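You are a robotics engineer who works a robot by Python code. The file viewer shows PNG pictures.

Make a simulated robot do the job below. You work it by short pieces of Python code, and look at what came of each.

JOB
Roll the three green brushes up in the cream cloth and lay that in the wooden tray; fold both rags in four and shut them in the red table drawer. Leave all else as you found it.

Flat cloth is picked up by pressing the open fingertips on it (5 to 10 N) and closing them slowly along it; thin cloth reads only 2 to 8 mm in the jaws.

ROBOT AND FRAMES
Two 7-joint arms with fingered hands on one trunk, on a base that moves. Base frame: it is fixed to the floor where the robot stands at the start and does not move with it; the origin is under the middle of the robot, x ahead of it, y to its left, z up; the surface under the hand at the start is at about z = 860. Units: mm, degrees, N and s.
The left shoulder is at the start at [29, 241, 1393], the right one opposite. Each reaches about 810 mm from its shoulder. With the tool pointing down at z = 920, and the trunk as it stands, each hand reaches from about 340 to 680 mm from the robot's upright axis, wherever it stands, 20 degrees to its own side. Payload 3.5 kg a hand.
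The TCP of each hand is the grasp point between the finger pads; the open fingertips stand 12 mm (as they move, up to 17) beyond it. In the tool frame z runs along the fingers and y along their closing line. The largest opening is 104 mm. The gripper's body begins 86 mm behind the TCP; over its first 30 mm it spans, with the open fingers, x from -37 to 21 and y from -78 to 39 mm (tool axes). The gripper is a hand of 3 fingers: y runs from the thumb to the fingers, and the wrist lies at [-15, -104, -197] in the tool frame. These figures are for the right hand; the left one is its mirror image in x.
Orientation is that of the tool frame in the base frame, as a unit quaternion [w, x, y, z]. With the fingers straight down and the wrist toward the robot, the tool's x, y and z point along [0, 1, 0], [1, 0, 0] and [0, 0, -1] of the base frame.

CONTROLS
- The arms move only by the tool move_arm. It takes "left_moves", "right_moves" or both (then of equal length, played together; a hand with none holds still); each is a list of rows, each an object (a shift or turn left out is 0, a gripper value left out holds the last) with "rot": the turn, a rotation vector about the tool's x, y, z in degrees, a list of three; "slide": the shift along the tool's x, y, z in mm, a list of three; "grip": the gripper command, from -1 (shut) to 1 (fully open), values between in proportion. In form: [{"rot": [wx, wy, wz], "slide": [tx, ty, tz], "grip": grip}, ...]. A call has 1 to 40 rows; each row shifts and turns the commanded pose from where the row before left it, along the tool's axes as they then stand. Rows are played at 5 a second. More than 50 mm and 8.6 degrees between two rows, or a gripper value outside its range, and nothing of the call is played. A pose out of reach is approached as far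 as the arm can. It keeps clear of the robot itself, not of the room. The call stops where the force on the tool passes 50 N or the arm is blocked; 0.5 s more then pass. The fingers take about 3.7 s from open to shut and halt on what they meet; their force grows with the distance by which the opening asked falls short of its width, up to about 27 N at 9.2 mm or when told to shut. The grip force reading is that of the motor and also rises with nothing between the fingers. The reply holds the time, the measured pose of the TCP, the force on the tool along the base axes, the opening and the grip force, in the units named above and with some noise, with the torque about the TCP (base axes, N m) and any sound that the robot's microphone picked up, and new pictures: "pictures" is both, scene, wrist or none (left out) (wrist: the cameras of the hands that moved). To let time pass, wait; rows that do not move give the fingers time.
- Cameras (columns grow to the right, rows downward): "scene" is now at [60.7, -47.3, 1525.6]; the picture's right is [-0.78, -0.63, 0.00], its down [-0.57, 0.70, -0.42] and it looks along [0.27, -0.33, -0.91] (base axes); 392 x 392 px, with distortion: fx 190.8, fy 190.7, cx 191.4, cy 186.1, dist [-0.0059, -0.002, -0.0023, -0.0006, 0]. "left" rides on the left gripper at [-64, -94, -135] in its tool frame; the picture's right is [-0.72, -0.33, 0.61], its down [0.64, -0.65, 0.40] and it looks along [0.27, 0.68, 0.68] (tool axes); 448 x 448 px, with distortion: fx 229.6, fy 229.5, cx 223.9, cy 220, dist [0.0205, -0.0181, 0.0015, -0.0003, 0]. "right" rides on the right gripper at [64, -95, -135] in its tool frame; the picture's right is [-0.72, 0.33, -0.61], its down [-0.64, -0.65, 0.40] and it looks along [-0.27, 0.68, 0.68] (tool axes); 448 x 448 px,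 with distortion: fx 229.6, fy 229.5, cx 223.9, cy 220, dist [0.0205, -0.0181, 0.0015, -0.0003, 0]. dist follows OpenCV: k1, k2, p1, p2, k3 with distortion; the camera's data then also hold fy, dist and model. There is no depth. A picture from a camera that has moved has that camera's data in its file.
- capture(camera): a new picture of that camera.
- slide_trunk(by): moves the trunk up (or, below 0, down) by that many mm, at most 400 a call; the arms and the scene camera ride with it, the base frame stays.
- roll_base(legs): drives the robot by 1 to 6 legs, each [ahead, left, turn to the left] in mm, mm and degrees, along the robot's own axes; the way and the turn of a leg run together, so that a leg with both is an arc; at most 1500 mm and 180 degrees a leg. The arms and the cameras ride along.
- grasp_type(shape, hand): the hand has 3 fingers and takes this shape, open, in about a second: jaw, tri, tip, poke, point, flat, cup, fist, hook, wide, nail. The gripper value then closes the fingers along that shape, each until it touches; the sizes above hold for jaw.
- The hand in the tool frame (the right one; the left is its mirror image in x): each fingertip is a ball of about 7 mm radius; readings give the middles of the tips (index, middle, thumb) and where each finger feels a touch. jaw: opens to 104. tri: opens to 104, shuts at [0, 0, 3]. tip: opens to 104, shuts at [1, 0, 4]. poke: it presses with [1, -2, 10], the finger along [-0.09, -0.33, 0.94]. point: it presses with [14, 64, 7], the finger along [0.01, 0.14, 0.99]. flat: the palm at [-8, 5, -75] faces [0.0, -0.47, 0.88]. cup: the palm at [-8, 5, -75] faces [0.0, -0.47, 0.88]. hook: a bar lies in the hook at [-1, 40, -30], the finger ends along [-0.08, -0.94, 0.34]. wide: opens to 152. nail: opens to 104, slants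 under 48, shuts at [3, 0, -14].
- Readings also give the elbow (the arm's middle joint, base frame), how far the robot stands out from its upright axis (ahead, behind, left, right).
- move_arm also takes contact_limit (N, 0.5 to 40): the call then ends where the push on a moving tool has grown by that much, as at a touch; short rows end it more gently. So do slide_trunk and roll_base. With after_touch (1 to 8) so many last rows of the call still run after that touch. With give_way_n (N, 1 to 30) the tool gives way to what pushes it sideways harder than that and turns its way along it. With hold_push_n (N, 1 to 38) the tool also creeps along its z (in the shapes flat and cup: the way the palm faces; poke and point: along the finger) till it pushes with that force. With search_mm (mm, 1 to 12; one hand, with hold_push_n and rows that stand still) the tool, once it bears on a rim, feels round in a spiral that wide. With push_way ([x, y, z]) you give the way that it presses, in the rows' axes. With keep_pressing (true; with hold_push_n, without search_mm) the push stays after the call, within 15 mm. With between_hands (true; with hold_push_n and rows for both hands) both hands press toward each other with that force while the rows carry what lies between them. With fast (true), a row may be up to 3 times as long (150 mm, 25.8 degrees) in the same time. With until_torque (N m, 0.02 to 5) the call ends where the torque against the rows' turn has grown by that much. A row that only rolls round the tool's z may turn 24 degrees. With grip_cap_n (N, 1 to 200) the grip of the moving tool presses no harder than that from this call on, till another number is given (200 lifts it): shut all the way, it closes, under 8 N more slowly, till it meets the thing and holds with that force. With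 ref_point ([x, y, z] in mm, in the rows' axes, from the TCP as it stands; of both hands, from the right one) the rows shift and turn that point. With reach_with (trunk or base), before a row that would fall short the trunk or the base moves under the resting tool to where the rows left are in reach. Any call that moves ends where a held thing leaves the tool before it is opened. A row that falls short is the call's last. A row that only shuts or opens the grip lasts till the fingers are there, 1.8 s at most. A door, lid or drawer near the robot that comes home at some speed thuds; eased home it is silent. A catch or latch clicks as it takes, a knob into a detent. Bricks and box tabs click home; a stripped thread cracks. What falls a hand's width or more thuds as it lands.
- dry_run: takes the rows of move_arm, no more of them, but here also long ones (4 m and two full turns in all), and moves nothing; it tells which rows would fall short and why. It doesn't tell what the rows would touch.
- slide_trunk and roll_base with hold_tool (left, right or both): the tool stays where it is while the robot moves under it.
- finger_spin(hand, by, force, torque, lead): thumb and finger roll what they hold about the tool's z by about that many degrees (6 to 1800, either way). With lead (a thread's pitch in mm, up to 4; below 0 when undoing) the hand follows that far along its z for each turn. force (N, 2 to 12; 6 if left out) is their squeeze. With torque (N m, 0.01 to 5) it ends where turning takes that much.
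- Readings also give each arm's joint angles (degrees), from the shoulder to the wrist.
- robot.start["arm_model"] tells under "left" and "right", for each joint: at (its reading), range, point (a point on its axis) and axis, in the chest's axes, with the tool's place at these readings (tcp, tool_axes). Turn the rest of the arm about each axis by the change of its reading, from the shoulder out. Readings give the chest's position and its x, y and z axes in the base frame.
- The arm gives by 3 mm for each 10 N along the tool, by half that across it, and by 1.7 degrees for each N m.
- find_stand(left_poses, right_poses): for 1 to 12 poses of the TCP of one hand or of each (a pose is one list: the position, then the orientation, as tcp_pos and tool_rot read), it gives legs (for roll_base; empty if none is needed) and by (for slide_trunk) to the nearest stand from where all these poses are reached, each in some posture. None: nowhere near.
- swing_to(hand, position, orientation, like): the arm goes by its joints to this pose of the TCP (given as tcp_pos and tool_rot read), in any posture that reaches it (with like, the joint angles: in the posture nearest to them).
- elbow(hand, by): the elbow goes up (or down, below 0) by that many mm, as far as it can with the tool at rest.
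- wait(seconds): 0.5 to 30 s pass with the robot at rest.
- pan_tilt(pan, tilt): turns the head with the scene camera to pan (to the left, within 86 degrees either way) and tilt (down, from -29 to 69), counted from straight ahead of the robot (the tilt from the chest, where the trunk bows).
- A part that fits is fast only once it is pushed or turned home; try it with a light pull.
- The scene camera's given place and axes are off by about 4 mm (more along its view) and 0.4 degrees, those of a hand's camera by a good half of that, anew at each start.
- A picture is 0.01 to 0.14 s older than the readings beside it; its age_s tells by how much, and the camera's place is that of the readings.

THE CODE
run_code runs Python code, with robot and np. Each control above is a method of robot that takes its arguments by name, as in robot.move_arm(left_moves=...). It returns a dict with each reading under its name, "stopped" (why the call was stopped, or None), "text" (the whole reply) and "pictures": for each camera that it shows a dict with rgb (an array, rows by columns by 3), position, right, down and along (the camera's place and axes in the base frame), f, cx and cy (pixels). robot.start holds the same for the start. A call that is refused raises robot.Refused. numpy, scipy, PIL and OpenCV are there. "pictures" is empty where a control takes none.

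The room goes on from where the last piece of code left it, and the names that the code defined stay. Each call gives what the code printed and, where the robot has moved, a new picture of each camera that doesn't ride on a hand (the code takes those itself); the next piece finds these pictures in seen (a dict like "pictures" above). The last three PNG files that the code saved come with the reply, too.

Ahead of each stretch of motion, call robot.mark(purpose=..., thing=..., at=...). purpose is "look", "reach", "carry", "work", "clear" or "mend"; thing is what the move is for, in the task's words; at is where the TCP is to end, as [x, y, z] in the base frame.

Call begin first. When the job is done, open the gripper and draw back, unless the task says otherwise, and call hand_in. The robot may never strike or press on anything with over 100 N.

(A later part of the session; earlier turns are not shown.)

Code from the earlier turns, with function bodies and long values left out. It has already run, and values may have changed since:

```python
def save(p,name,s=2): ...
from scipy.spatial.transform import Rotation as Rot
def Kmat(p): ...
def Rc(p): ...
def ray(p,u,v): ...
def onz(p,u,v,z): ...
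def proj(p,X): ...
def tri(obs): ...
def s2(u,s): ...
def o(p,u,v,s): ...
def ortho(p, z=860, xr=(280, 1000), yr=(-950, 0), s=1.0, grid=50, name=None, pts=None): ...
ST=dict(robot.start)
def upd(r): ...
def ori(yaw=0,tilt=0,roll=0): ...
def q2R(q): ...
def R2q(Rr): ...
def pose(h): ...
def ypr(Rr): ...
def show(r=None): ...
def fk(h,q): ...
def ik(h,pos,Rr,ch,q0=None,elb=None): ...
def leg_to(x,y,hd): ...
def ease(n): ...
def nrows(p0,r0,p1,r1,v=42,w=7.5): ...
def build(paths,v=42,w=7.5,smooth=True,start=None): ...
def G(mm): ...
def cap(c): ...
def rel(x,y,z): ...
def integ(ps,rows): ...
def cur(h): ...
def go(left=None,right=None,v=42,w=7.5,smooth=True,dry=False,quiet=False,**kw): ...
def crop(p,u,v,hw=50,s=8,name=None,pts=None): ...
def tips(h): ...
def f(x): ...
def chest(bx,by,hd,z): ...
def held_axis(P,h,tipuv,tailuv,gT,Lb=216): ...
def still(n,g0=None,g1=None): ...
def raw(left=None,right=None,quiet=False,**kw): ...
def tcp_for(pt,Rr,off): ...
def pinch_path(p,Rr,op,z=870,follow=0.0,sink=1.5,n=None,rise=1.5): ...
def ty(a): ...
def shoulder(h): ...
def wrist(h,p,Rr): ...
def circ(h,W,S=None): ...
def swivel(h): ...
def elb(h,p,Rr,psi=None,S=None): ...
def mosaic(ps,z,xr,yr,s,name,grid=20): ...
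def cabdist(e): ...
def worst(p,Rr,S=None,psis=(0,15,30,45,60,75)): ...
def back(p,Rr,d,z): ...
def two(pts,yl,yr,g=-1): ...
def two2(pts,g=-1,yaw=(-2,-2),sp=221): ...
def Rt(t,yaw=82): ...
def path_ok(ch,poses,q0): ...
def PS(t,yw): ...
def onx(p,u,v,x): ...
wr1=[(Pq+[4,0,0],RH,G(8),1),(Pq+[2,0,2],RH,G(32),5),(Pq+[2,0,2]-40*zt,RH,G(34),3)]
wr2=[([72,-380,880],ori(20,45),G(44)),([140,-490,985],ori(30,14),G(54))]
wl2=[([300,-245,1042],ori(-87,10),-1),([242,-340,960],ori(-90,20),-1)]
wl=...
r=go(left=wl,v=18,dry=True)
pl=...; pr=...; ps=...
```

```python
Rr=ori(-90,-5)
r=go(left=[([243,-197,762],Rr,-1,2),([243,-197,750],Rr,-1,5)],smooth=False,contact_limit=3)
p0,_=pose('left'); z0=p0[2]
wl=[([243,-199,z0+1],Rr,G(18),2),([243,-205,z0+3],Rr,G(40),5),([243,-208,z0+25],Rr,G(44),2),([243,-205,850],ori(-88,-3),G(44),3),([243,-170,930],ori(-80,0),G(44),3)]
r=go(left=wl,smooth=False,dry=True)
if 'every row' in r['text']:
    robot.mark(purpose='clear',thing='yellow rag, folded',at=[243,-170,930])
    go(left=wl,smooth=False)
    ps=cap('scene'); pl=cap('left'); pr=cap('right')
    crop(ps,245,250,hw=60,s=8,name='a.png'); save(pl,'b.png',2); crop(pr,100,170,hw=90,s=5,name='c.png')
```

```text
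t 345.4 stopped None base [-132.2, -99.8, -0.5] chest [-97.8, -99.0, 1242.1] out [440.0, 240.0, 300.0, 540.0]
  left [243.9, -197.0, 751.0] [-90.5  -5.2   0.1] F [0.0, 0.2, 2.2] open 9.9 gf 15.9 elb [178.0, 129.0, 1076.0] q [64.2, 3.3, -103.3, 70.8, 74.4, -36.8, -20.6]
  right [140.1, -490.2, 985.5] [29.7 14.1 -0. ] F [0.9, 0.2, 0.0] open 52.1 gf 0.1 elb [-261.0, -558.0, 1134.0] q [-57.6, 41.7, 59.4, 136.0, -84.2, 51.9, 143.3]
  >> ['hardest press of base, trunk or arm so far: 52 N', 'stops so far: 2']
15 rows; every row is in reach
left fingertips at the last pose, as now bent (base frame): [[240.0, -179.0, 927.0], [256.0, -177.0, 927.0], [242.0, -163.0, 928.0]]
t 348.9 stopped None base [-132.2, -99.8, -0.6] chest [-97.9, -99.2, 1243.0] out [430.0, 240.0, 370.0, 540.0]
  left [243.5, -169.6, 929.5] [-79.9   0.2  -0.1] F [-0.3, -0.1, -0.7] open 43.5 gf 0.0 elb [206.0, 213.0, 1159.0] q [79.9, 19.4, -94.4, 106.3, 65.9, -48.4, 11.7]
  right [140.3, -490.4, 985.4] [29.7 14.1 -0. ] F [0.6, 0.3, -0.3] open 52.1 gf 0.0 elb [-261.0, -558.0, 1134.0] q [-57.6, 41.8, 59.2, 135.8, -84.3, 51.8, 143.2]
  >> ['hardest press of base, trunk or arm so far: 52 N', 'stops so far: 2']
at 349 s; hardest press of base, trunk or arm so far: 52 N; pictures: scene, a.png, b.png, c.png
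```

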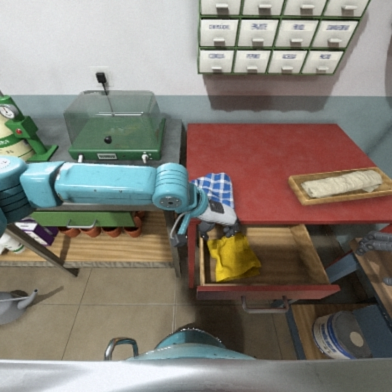

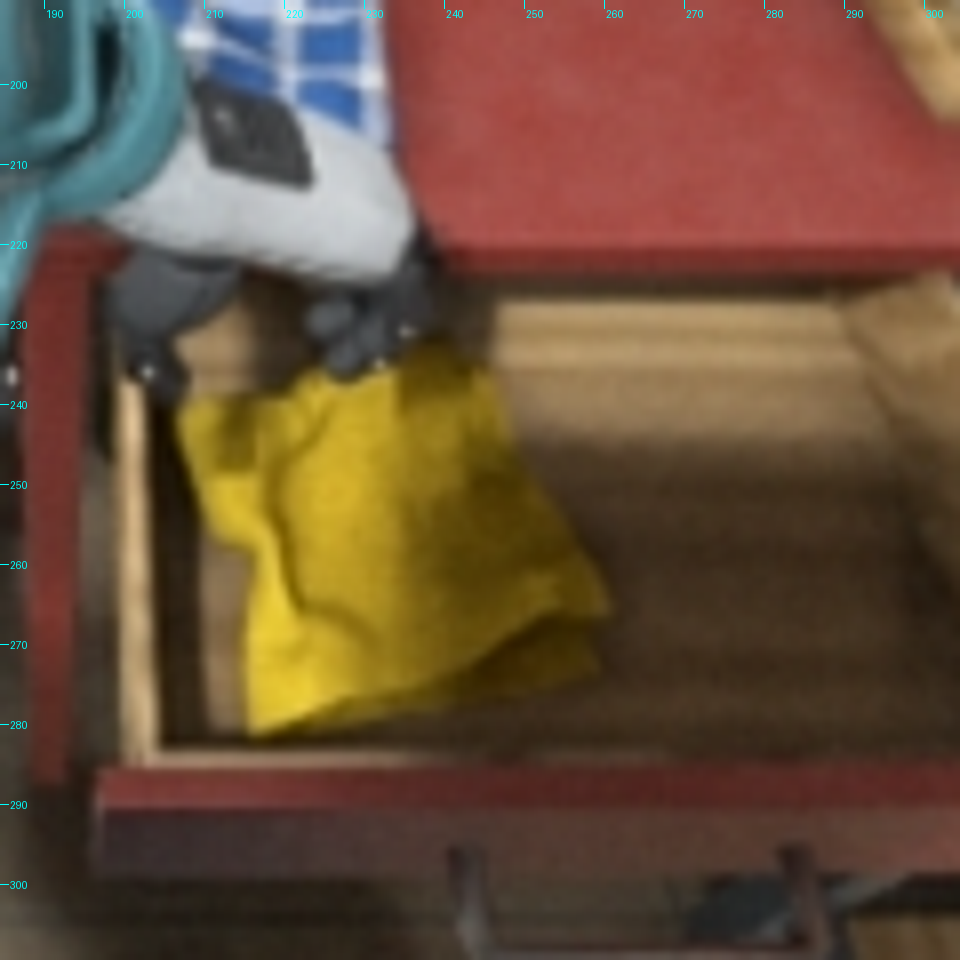

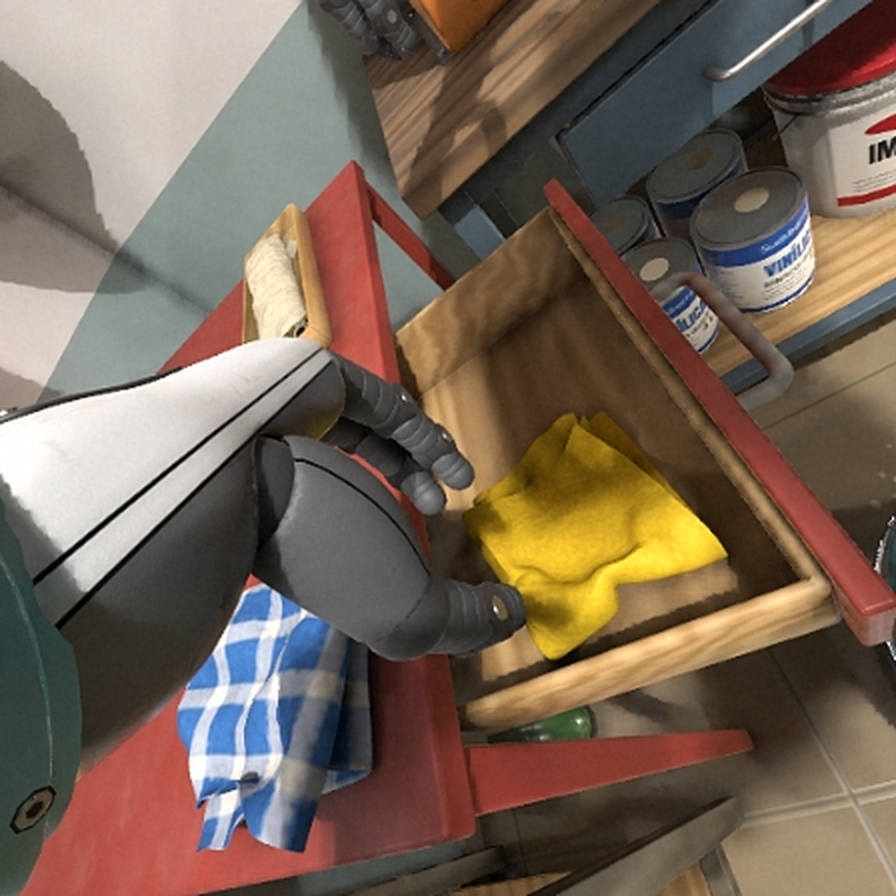

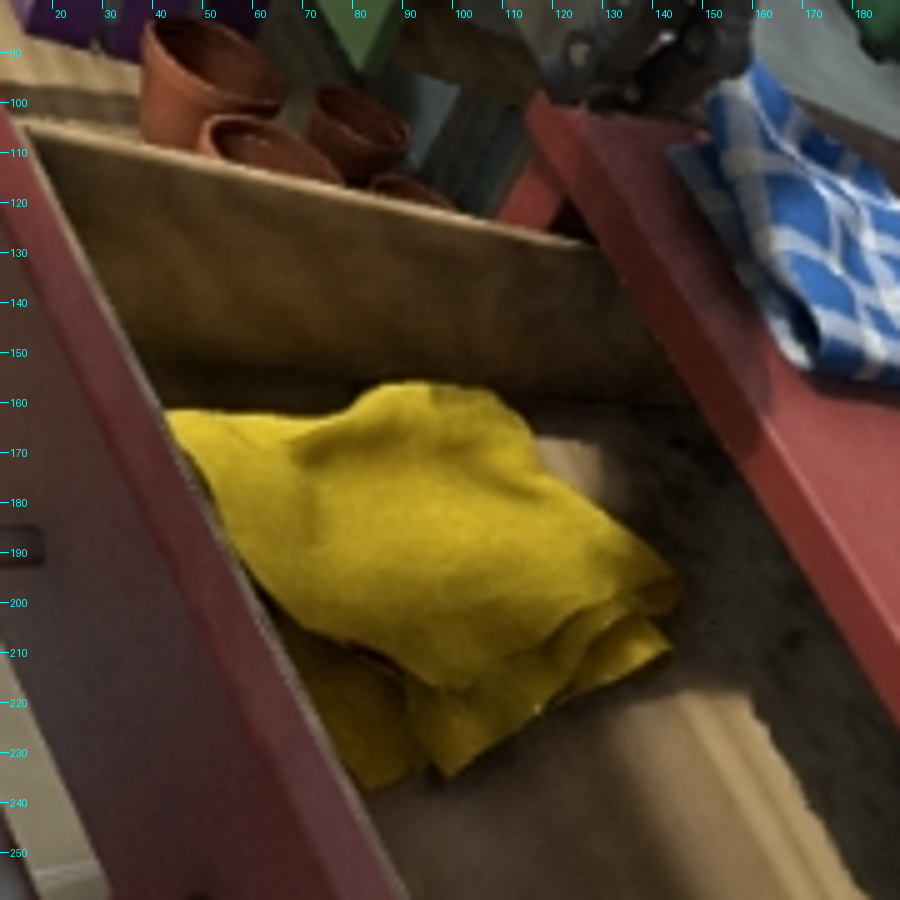

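```python
ortho(pl,z=745,xr=(130,380),yr=(-500,-120),s=2.5,grid=20,name='a.png')
RR=ori(88,4)
wr=[([300,-400,985],ori(58,8),G(54)),([443,-250,912],RR,G(54))]
wl=[([250,-70,985],ori(-65,0),G(50)),([270,40,1000],ori(-45,0),G(54))]
r=go(left=wl,right=wr,dry=True)
full=wr+[([443,-225,872],RR,-1),([440,-200,1040],RR,-1),([300,-215,1035],ori(88,12),-1),([243,-250,930],ori(90,22),-1),([243,-330,830],ori(90,12),-1),([243,-438,752],ori(90,-10),-1)]
r=go(right=full,dry=True,v=48,w=8.4)
print([worst(np.array(w[0],float),w[1]) for w in full])
```

```text
11 rows; right hand would fall short: row 9, 10, 11 (row 9: joint 1, 2 at its end (1 is at the shoulder); short by 13.0 mm and 2.0 degrees; another posture of the arm reaches the last pose; with reach_with the robot looks for a place from which the rows are in reach)
left fingertips at the last pose, as now bent (base frame): [[286.0, 15.0, 995.0], [298.0, 27.0, 995.0], [248.0, 61.0, 996.0]]
right fingertips at the last pose, as now bent (base frame): [[437.0, -215.0, 909.0], [454.0, -215.0, 909.0], [441.0, -284.0, 905.0]]
28 rows; every row is in reach
right fingertips at the last pose, as now bent (base frame): [[236.0, -406.0, 742.0], [253.0, -405.0, 742.0], [243.0, -473.0, 755.0]]
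[150, 325, 354, 327, 212, 186, 194, 202]
at 349 s; hardest press of base, trunk or arm so far: 52 N; pictures: scene, a.png
```

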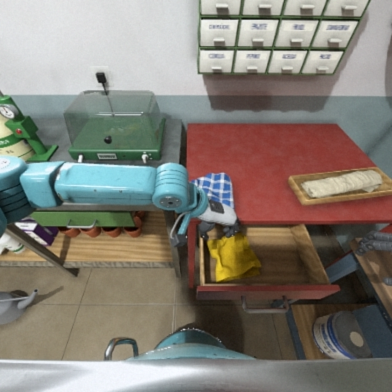

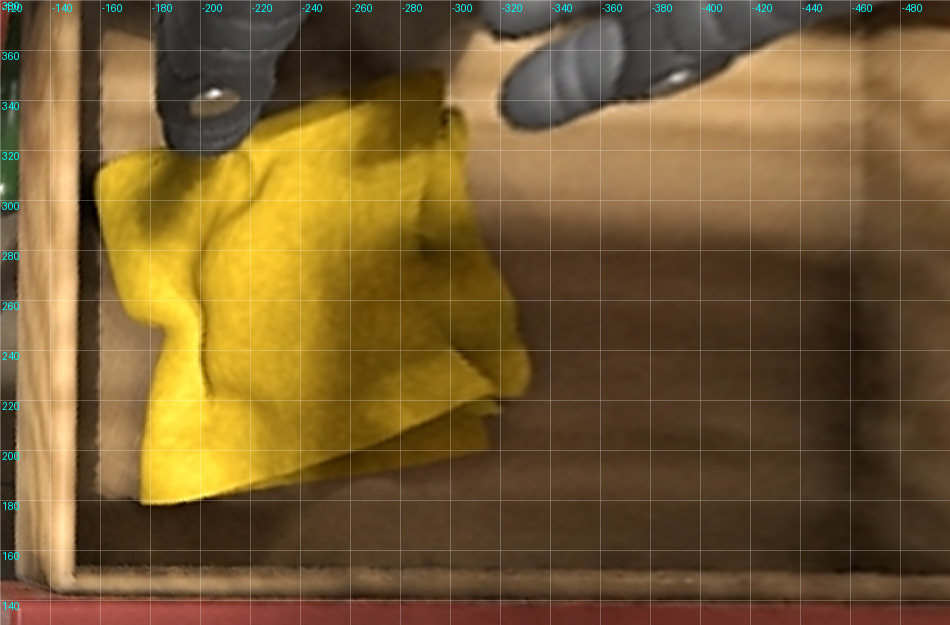

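```python
c=np.array(ST['chest position']); Rch=np.array(ST['chest axes']).T; ch=(c,Rch)
q0=np.array(ST['right_joint angles'])
Pt=np.array([430,-275,975.]); Rt_=ori(82,5)
for like in([55,15,-35,70,-100,62,130],[55,15,-35,70,80,-62,-50]):
    e,q1,el,wr_=ik('right',Pt,Rt_,ch,q0=like); print(e,q1,el)
    for t in np.linspace(0,1,9):
        p,Rm,pts=fk('right',q0+(q1-q0)*t); print('   ',(c+Rch@p).round(),ypr(Rot.from_matrix(Rch@Rm)),'elb',(c+Rch@pts[3]).round(),'wr',(c+Rch@pts[5]).round())
for w in ([([260,-490,975],ori(30,14),G(54)),([380,-400,965],ori(50,8),G(54)),([443,-250,912],RR,G(54))],
          [([240,-450,950],ori(25,20),G(54)),([380,-340,950],ori(50,10),G(54)),([443,-250,912],RR,G(54))]):
    go(right=w,dry=True)
```

```text
0.0 [ 62.  27. -37.  66. -96.  85. 120.] [ 162. -464. 1107.]
    [ 140. -490.  985.] [29.7 14.1  0.1] elb [-260. -558. 1134.] wr [  18. -578. 1151.]
    [ 170. -489.  954.] [27.9 17.6  5.1] elb [-230. -549. 1082.] wr [  45. -592. 1109.]
    [ 207. -467.  926.] [29.2 20.6 10. ] elb [-186. -538. 1038.] wr [  87. -591. 1069.]
    [ 250. -430.  907.] [33.9 23.1 13.6] elb [-130. -527. 1008.] wr [ 143. -575. 1040.]
    [ 294. -384.  901.] [41.7 24.5 14.8] elb [ -67. -515.  994.] wr [ 209. -547. 1027.]
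    [ 334. -337.  906.] [52.1 24.3 13.2] elb [  -2. -502.  997.] wr [ 275. -510. 1035.]
    [ 369. -298.  921.] [63.5 21.2  9.4] elb [  61. -489. 1018.] wr [ 337. -469. 1062.]
    [ 401. -276.  943.] [74.  14.8  4.7] elb [ 118. -476. 1055.] wr [ 389. -430. 1105.]
    [ 431. -275.  975.] [81.8  5.2  0.2] elb [ 163. -463. 1107.] wr [ 429. -398. 1162.]
0.0 [ 62.  27. -37.  66.  84. -85. -60.] [ 162. -464. 1107.]
    [ 140. -490.  985.] [29.7 14.1  0.1] elb [-260. -558. 1134.] wr [  18. -578. 1151.]
    [ 229. -489. 1036.] [29.2 43.3 -4.3] elb [-230. -549. 1082.] wr [  45. -592. 1109.]
    [ 303. -533. 1070.] [13.9 62.4 -3.1] elb [-186. -538. 1038.] wr [  87. -591. 1069.]
    [ 367. -580. 1049.] [-14.9  63.8  11.2] elb [-130. -527. 1008.] wr [ 143. -575. 1040.]
    [ 427. -577.  987.] [-21.6  50.5  11.1] elb [ -67. -515.  994.] wr [ 208. -547. 1028.]
    [ 471. -511.  927.] [-8.9 32.7  4.1] elb [  -2. -502.  997.] wr [ 275. -510. 1035.]
    [ 484. -414.  903.] [14.9 16.6  0.1] elb [  61. -489. 1018.] wr [ 337. -469. 1062.]
    [ 466. -327.  922.] [46.4  6.8  0. ] elb [ 118. -476. 1055.] wr [ 389. -430. 1105.]
    [ 431. -275.  975.] [81.8  5.2  0.2] elb [ 163. -463. 1107.] wr [ 429. -398. 1162.]
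14 rows; every row is in reach
right fingertips at the last pose, as now bent (base frame): [[437.0, -215.0, 909.0], [454.0, -215.0, 909.0], [441.0, -283.0, 905.0]]
15 rows; every row is in reach
right fingertips at the last pose, as now bent (base frame): [[437.0, -215.0, 909.0], [454.0, -215.0, 909.0], [441.0, -283.0, 905.0]]
at 349 s; hardest press of base, trunk or arm so far: 52 N; pictures: scene
```

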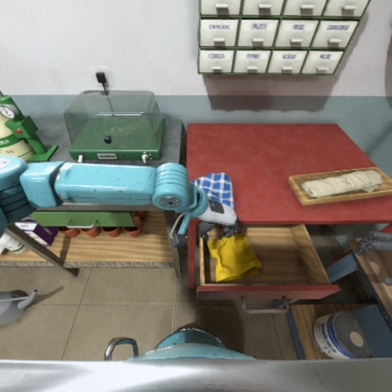

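```python
wr=[([240,-450,950],ori(25,20),G(54)),([380,-340,950],ori(50,10),G(54)),([443,-252,914],RR,G(54))]
wl=[([248,-90,975],ori(-68,0),G(48)),([262,0,1000],ori(-55,0),G(54)),([275,60,1000],ori(-45,0),G(54))]
r=go(left=wl,right=wr,dry=True)
if 'every row' in r['text']:
    robot.mark(purpose='reach',thing='blue rag, folded',at=[443,-250,872])
    go(left=wl,right=wr)
    ps=cap('scene'); pr=cap('right')
    print(tips('right').round())
    ortho(pr,z=870,xr=(340,560),yr=(-320,-80),s=4,grid=20,name='a.png',pts=tips('right'))
    save(pr,'b.png',2)
```

```text
15 rows; every row is in reach
left fingertips at the last pose, as now bent (base frame): [[291.0, 35.0, 995.0], [303.0, 47.0, 995.0], [253.0, 81.0, 996.0]]
right fingertips at the last pose, as now bent (base frame): [[437.0, -217.0, 911.0], [454.0, -217.0, 911.0], [441.0, -285.0, 907.0]]
t 352.4 stopped None base [-132.2, -99.8, -0.6] chest [-98.0, -99.2, 1242.9] out [630.0, 240.0, 560.0, 390.0]
  left [274.5, 59.8, 999.7] [-45.   -0.1   0. ] F [0.0, -0.5, -0.3] open 51.9 gf 0.0 elb [87.0, 394.0, 1209.0] q [84.1, 62.5, -86.6, 131.4, 64.0, -55.2, 30.0]
  right [441.8, -250.3, 912.9] [88.2  4.  -0.1] F [-0.2, 0.1, -0.4] open 52.1 gf 0.0 elb [178.0, -418.0, 1102.0] q [63.1, 18.2, -39.2, 49.2, -98.9, 83.1, 105.1]
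  >> ['hardest press of base, trunk or arm so far: 52 N', 'stops so far: 2']
[[ 438. -218.  912.]
 [ 454. -217.  911.]
 [ 441. -285.  907.]]
at 352 s; hardest press of base, trunk or arm so far: 52 N; pictures: scene, a.png, b.png
```

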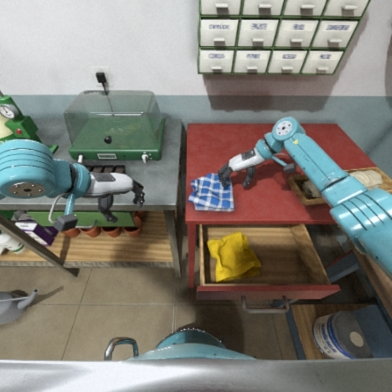

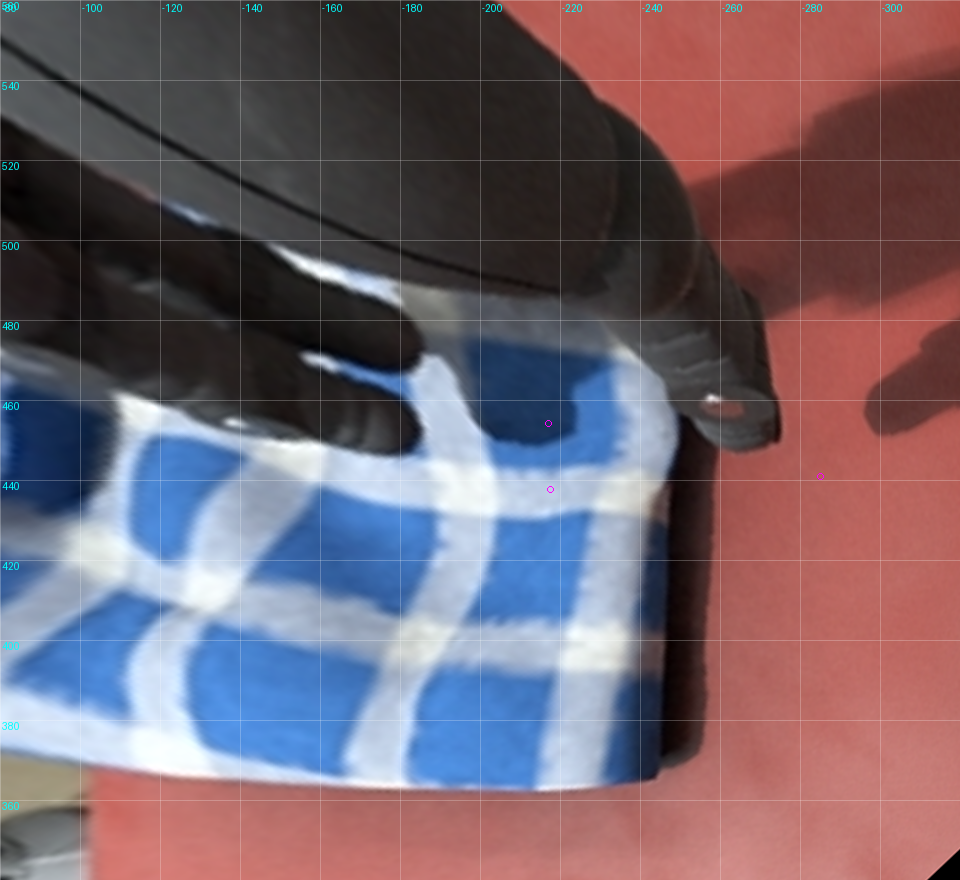

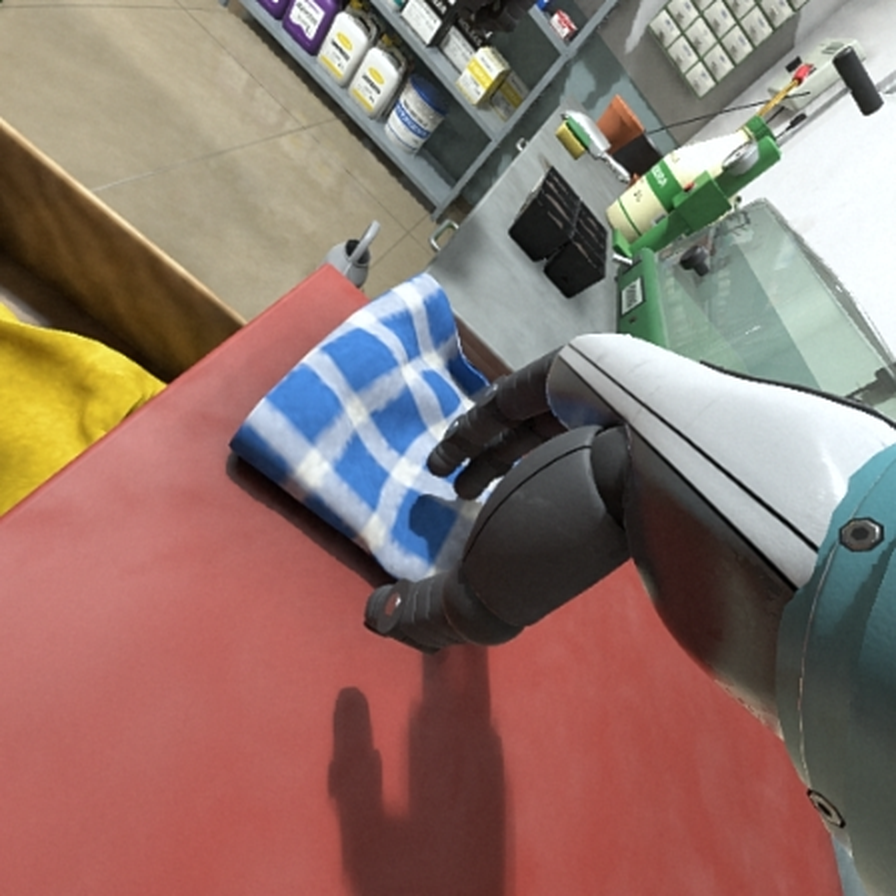

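```python
RR=ori(88,4)
wr=pinch_path((439,-243),RR,54,z=871.3,follow=20,sink=1.0,n=11,rise=2.5)
wr=[(np.array([440,-245,892.]),RR,G(54),2)]+wr
r=go(right=wr,smooth=False,dry=True)
if 'every row' in r['text']:
    robot.mark(purpose='reach',thing='blue rag, folded',at=[440,-223,872])
    go(right=wr,smooth=False,grip_cap_n=16)
    robot.mark(purpose='carry',thing='blue rag, folded',at=[438,-205,945])
    go(right=[([438,-205,945],ori(88,3),-1)],v=18)
    ps=cap('scene'); pl=cap('left'); pr=cap('right')
    save(pr,'b.png',2); crop(ps,215,185,hw=40,s=11,name='a.png'); save(pl,'c.png',2)
```

```text
20 rows; every row is in reach
right fingertips at the last pose, as now bent (base frame): [[435.0, -190.0, 871.0], [452.0, -189.0, 871.0], [439.0, -258.0, 867.0]]
t 356.7 stopped None base [-132.2, -99.8, -0.5] chest [-98.2, -99.2, 1242.8] out [630.0, 240.0, 560.0, 370.0]
  left [274.1, 59.8, 999.5] [-45.   -0.1   0. ] F [-0.3, -0.1, -0.2] open 51.9 gf 0.1 elb [87.0, 394.0, 1209.0] q [84.1, 62.5, -86.6, 131.5, 63.9, -55.3, 30.0]
  right [439.4, -223.4, 873.8] [88.3  4.  -0.1] F [0.9, -0.6, 2.4] open 8.7 gf 16.1 elb [178.0, -396.0, 1091.0] q [61.5, 14.1, -41.0, 44.0, -99.9, 78.0, 102.1]
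  >> ['hardest press of base, trunk or arm so far: 52 N', 'stops so far: 2']
t 358.3 stopped None base [-132.2, -99.8, -0.6] chest [-97.9, -99.2, 1242.9] out [630.0, 240.0, 560.0, 380.0]
  left [274.3, 59.8, 999.5] [-45.   -0.1   0. ] F [-0.3, -0.4, -0.1] open 51.9 gf 0.0 elb [87.0, 394.0, 1209.0] q [84.1, 62.5, -86.6, 131.5, 63.9, -55.3, 30.0]
  right [437.6, -205.2, 945.1] [88.2  2.7  0. ] F [0.5, 0.0, -0.5] open 8.4 gf 16.4 elb [185.0, -406.0, 1108.0] q [64.9, 16.1, -42.0, 56.1, -100.2, 83.0, 115.2]
  >> ['hardest press of base, trunk or arm so far: 52 N', 'stops so far: 2']
at 358 s; hardest press of base, trunk or arm so far: 52 N; pictures: scene, b.png, a.png, c.png
```

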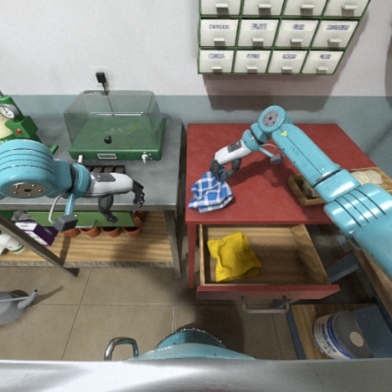

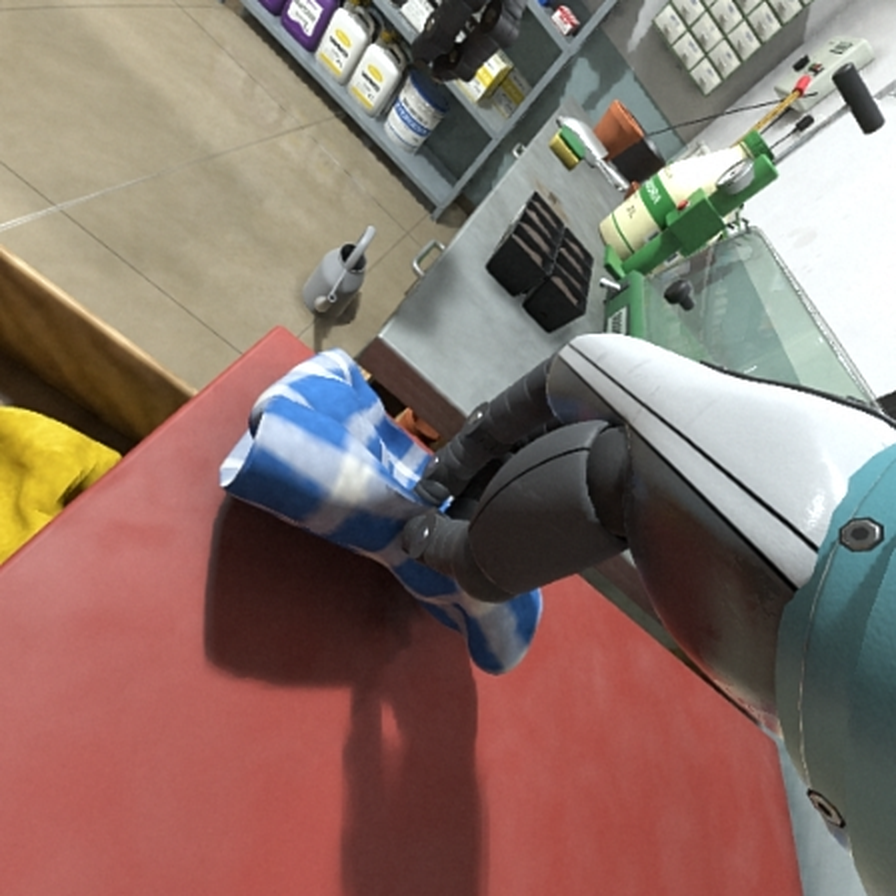

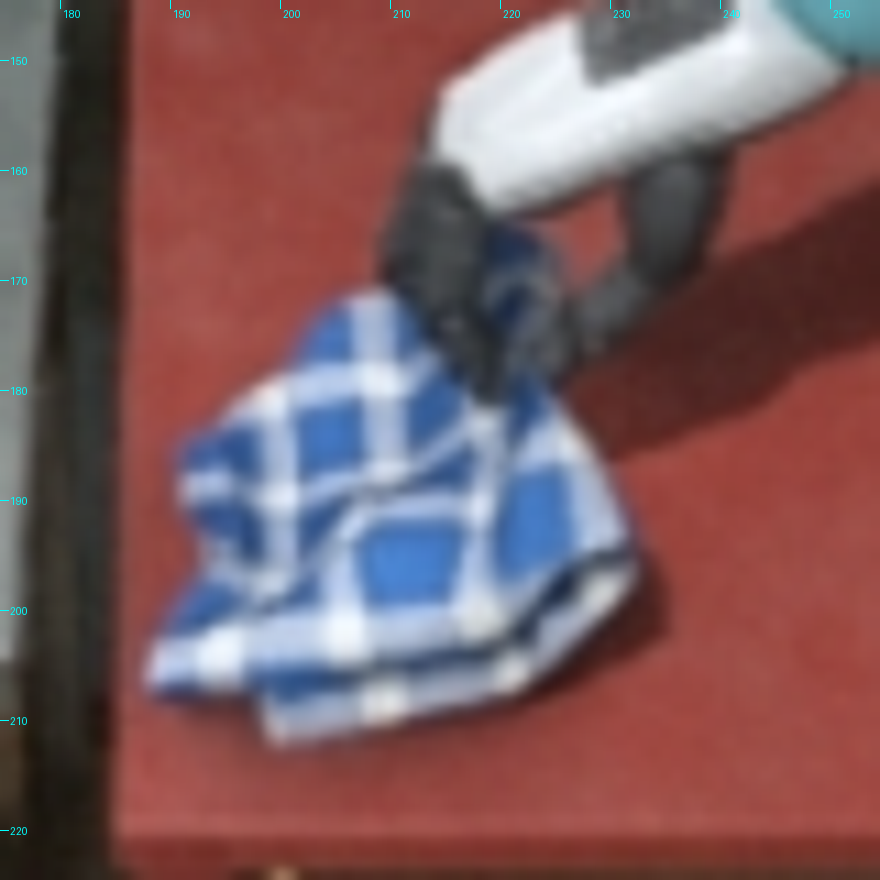

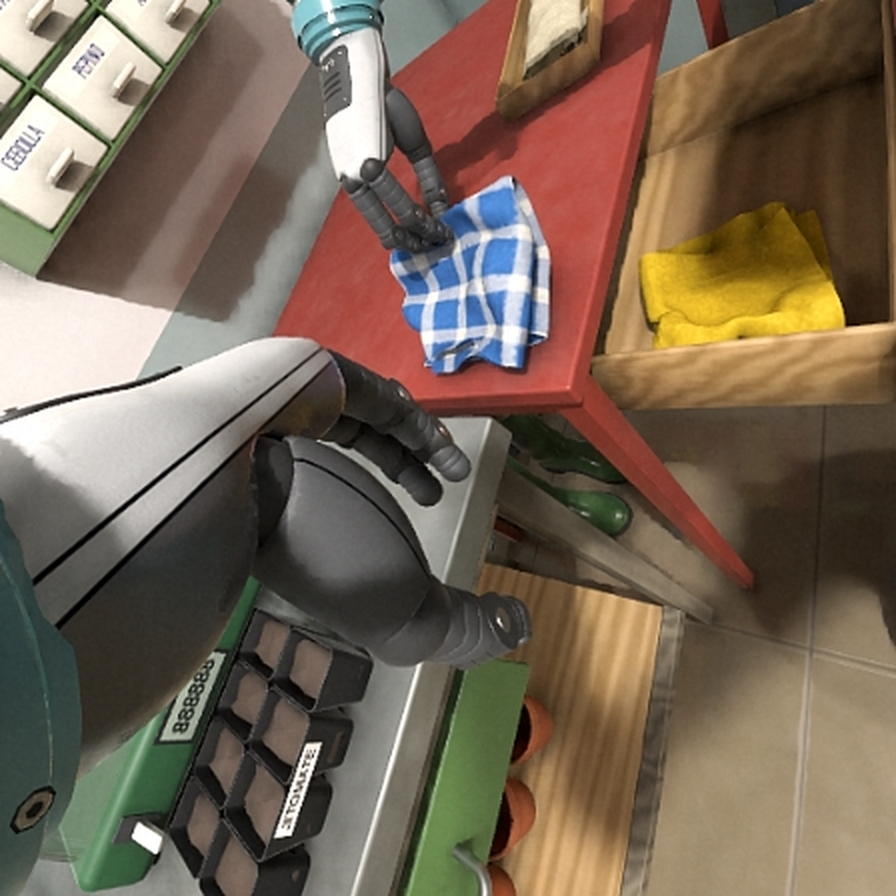

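```python
wr=[([432,-200,1020],ori(88,5),-1),([330,-230,1035],ori(89,12),-1),([246,-265,990],ori(90,18),-1),([243,-275,935],ori(90,22),-1)]
rest=[([243,-310,865],ori(90,22),-1),([243,-370,808],ori(90,12),-1),([243,-415,772],ori(90,-2),-1),([243,-436,756],ori(90,-10),-1)]
r=go(right=wr+rest,v=24,dry=True)
if 'every row' in r['text']:
    robot.mark(purpose='carry',thing='blue rag, folded',at=[243,-275,935])
    go(right=wr,v=24)
    ps=cap('scene'); pl=cap('left'); pr=cap('right')
    save(pr,'b.png',2); crop(ps,255,235,hw=60,s=8,name='a.png'); crop(pl,370,100,hw=78,s=6,name='c.png')
```

```text
30 rows; every row is in reach
right fingertips at the last pose, as now bent (base frame): [[237.0, -428.0, 751.0], [254.0, -428.0, 753.0], [242.0, -441.0, 755.0]]
t 362.3 stopped None base [-132.2, -99.8, -0.5] chest [-97.8, -99.1, 1242.1] out [470.0, 240.0, 560.0, 520.0]
  left [274.2, 59.8, 999.5] [-45.   -0.1   0. ] F [-0.2, 0.2, 0.0] open 51.9 gf 0.1 elb [87.0, 395.0, 1209.0] q [84.2, 62.5, -86.6, 131.6, 64.0, -55.4, 30.1]
  right [242.8, -274.2, 934.9] [89.9 22.1  0. ] F [0.5, 0.0, -0.8] open 8.4 gf 15.9 elb [-0.0, -545.0, 1032.0] q [20.0, 44.4, -18.1, 107.9, -79.4, 76.0, 115.5]
  >> ['hardest press of base, trunk or arm so far: 52 N', 'stops so far: 2']
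at 363 s; hardest press of base, trunk or arm so far: 52 N; pictures: scene, b.png, a.png, c.png
```

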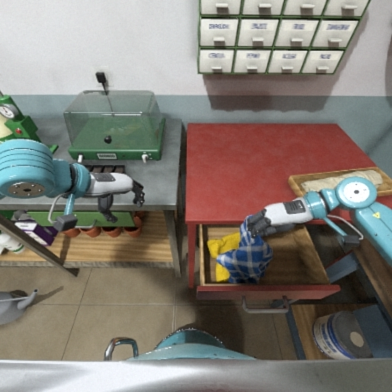

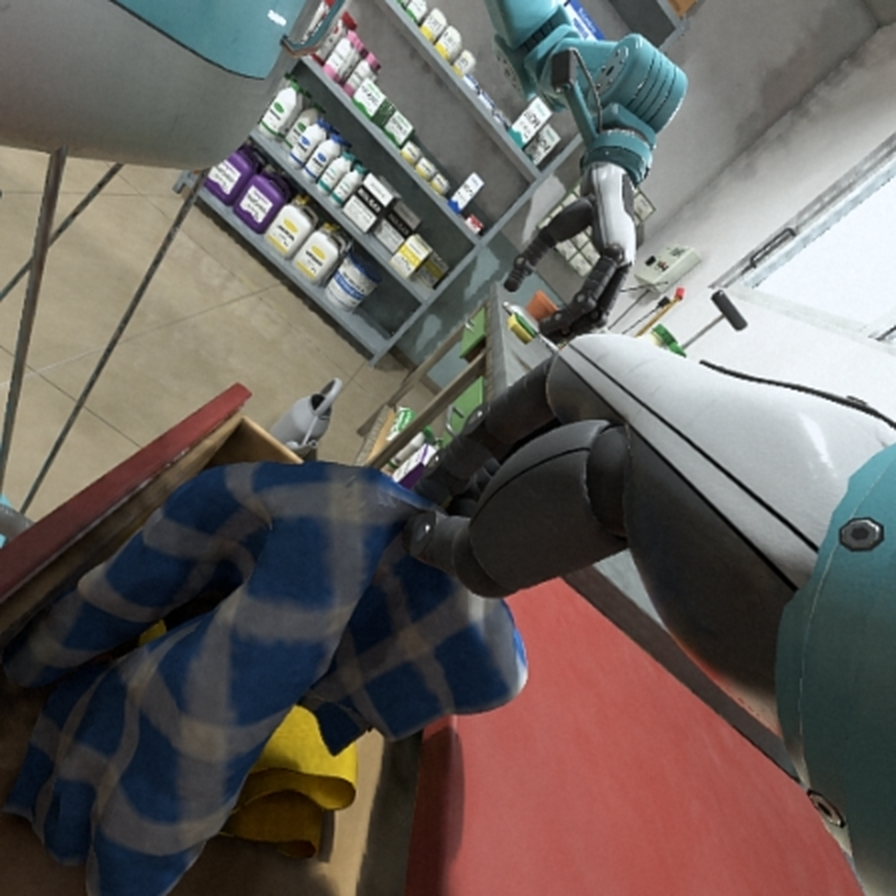

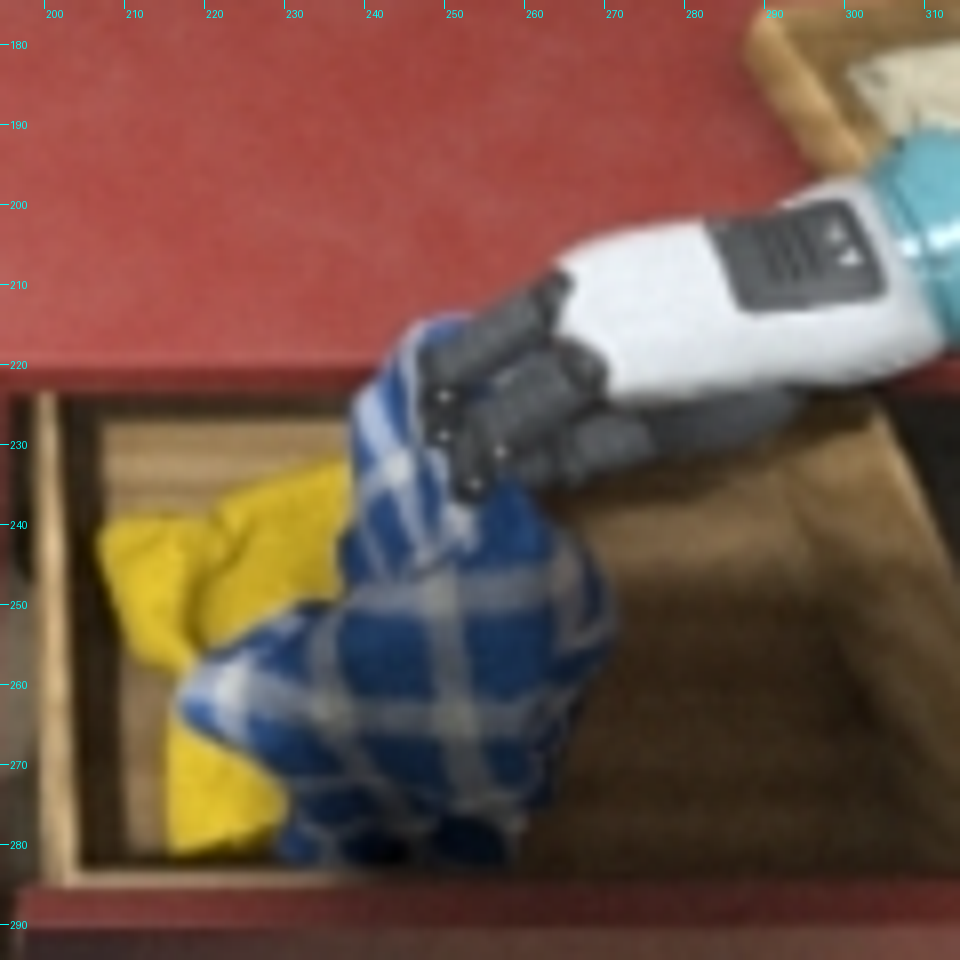

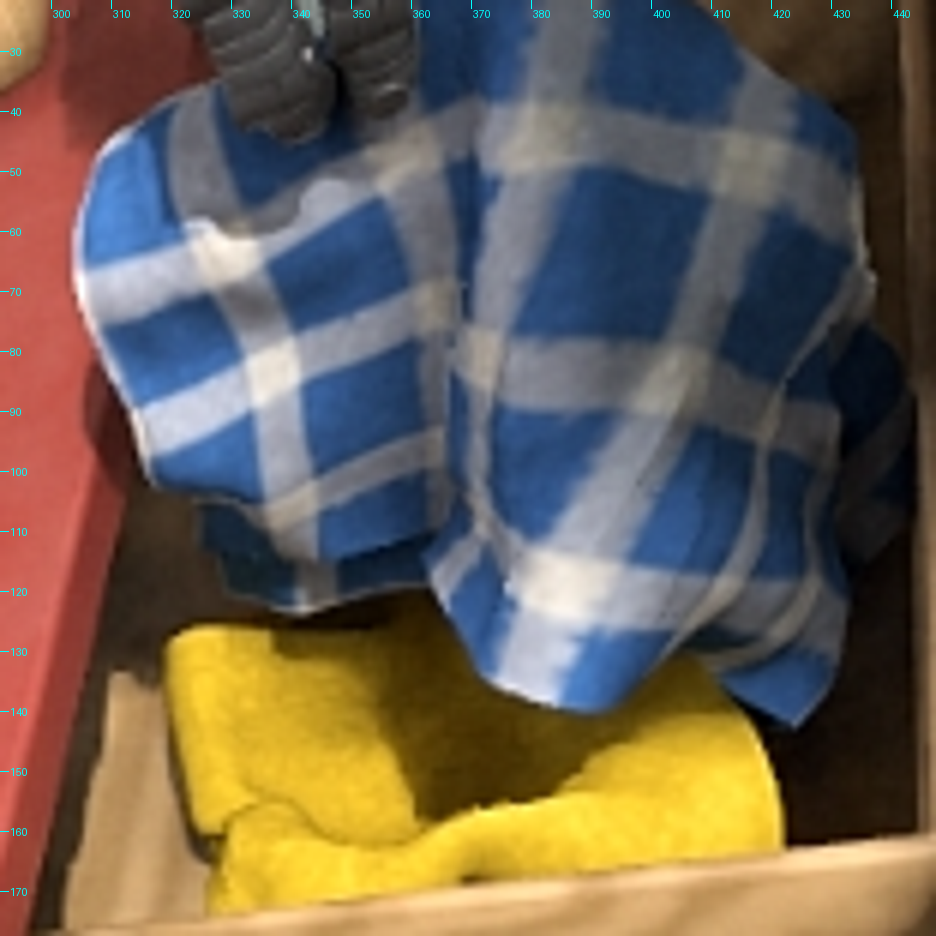

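```python
ps=cap('scene'); pl=cap('left'); pr=cap('right')
def bright(p,g=0.6):
    q=dict(p); q['rgb']=(255*(p['rgb']/255.)**g).astype(np.uint8); return q
crop(bright(pr),135,330,hw=135,s=4,name='b.png'); crop(bright(ps),247,250,hw=42,s=12,name='a.png'); crop(bright(pl),373,80,hw=75,s=7,name='c.png')
```

```text
at 364 s; hardest press of base, trunk or arm so far: 52 N; pictures: b.png, a.png, c.png
```

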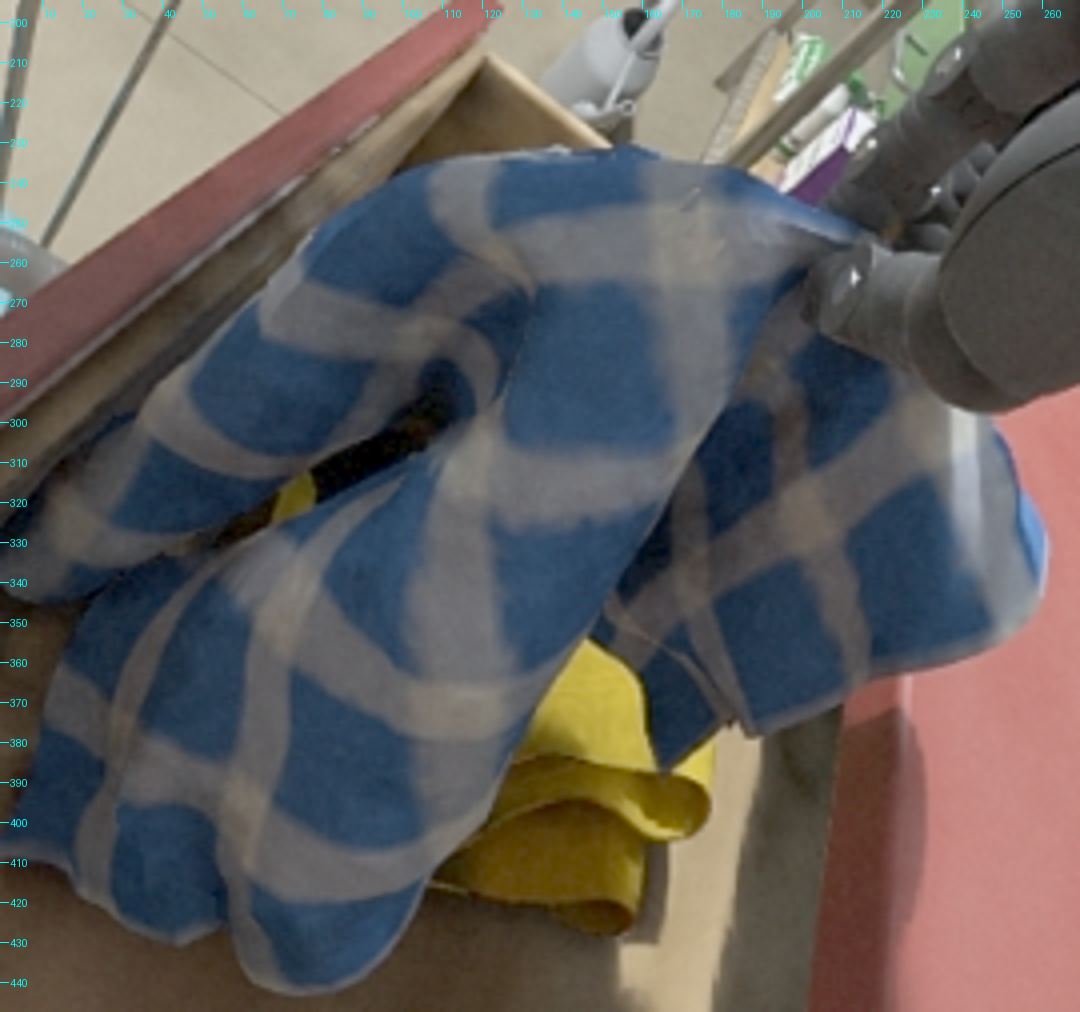

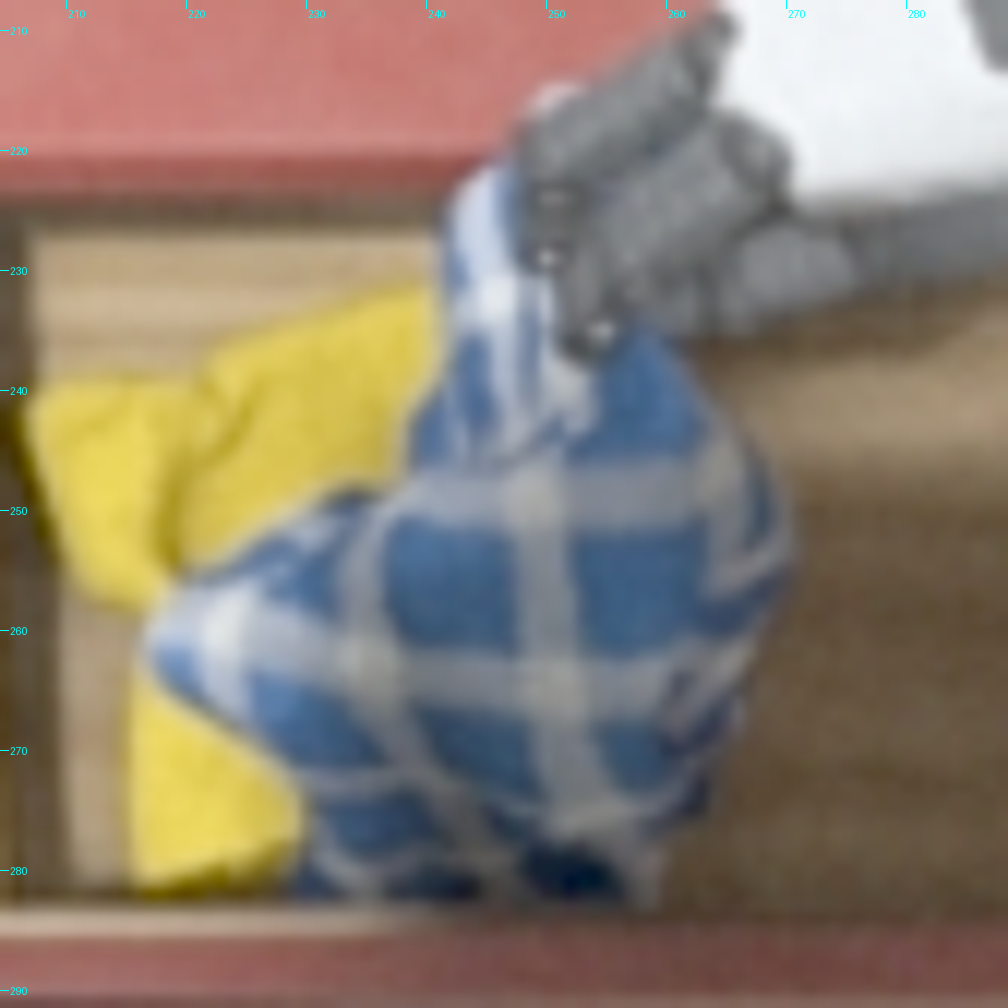

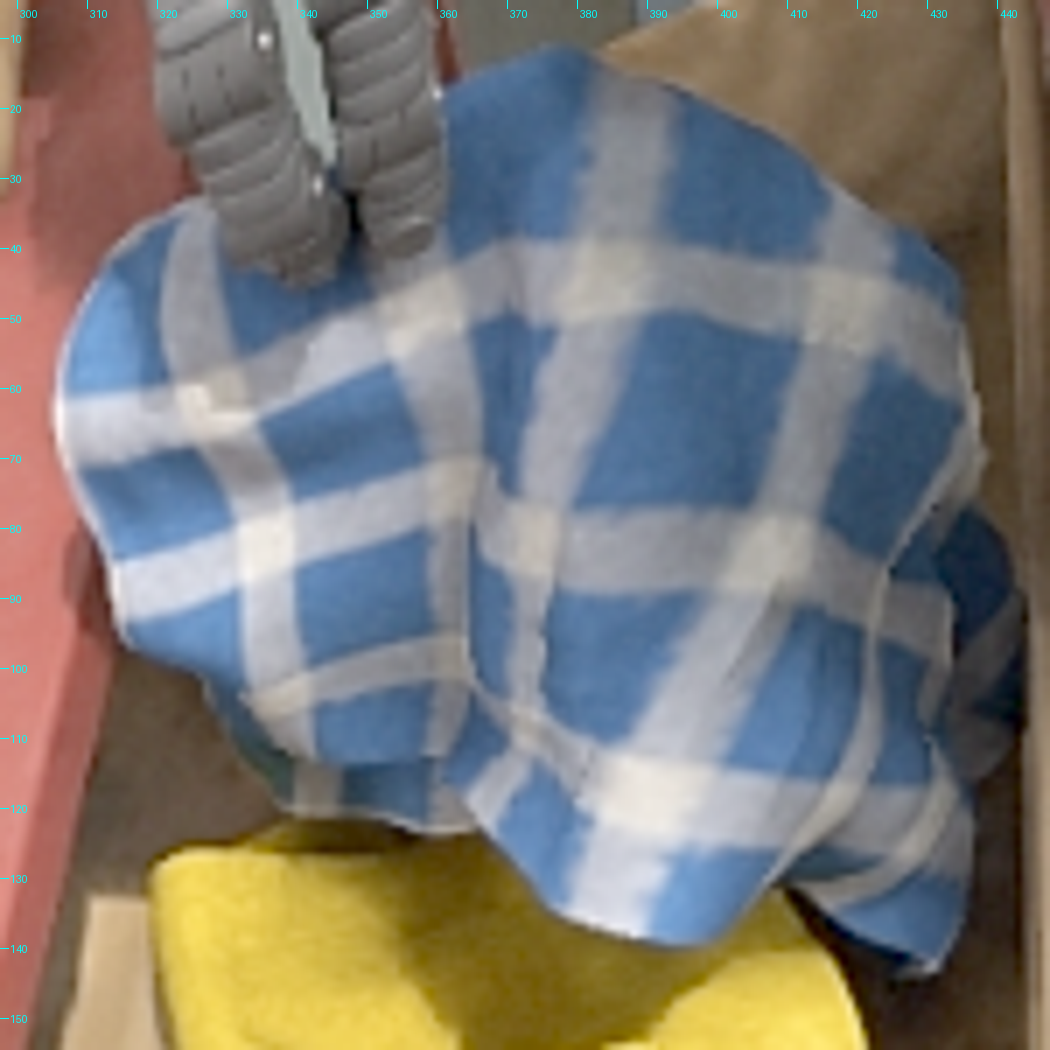

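```python
wr=[([245,-275,1040],ori(85,15),-1),([285,-265,1135],ori(68,14),-1),([365,-250,1148],ori(55,16),-1)]
print([worst(np.array(w[0],float),w[1]) for w in wr])
r=go(right=wr,v=24,dry=True)
if 'every row' in r['text']:
    robot.mark(purpose='mend',thing='blue rag',at=[365,-250,1148])
    go(right=wr,v=24,grip_cap_n=200)
    ps=cap('scene'); pl=cap('left'); pr=cap('right')
    ps=cap('scene'); pl=cap('left'); pr=cap('right')
    save(bright(pr,.8),'b.png',2); crop(bright(ps,.8),250,200,hw=85,s=6,name='a.png'); save(bright(pl,.8),'c.png',2)
```

```text
[162, 164, 191]
14 rows; every row is in reach
right fingertips at the last pose, as now bent (base frame): [[366.0, -240.0, 1146.0], [379.0, -252.0, 1148.0], [363.0, -254.0, 1146.0]]
t 367.5 stopped None base [-132.2, -99.8, -0.6] chest [-97.9, -99.1, 1242.5] out [540.0, 240.0, 560.0, 460.0]
  left [274.3, 59.7, 999.6] [-45.1  -0.1   0. ] F [-0.5, 0.1, -0.4] open 51.9 gf 0.1 elb [87.0, 394.0, 1209.0] q [84.2, 62.5, -86.6, 131.5, 63.9, -55.3, 30.1]
  right [366.1, -250.2, 1147.5] [55.1 16.   0.1] F [0.3, -0.3, -0.8] open 0.9 gf 27.2 elb [142.0, -485.0, 1093.1] q [56.2, 30.1, -16.1, 110.4, -108.4, 91.2, 172.2]
  >> ['hardest press of base, trunk or arm so far: 52 N', 'stops so far: 2']
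at 368 s; hardest press of base, trunk or arm so far: 52 N; pictures: scene, b.png, a.png, c.png
```

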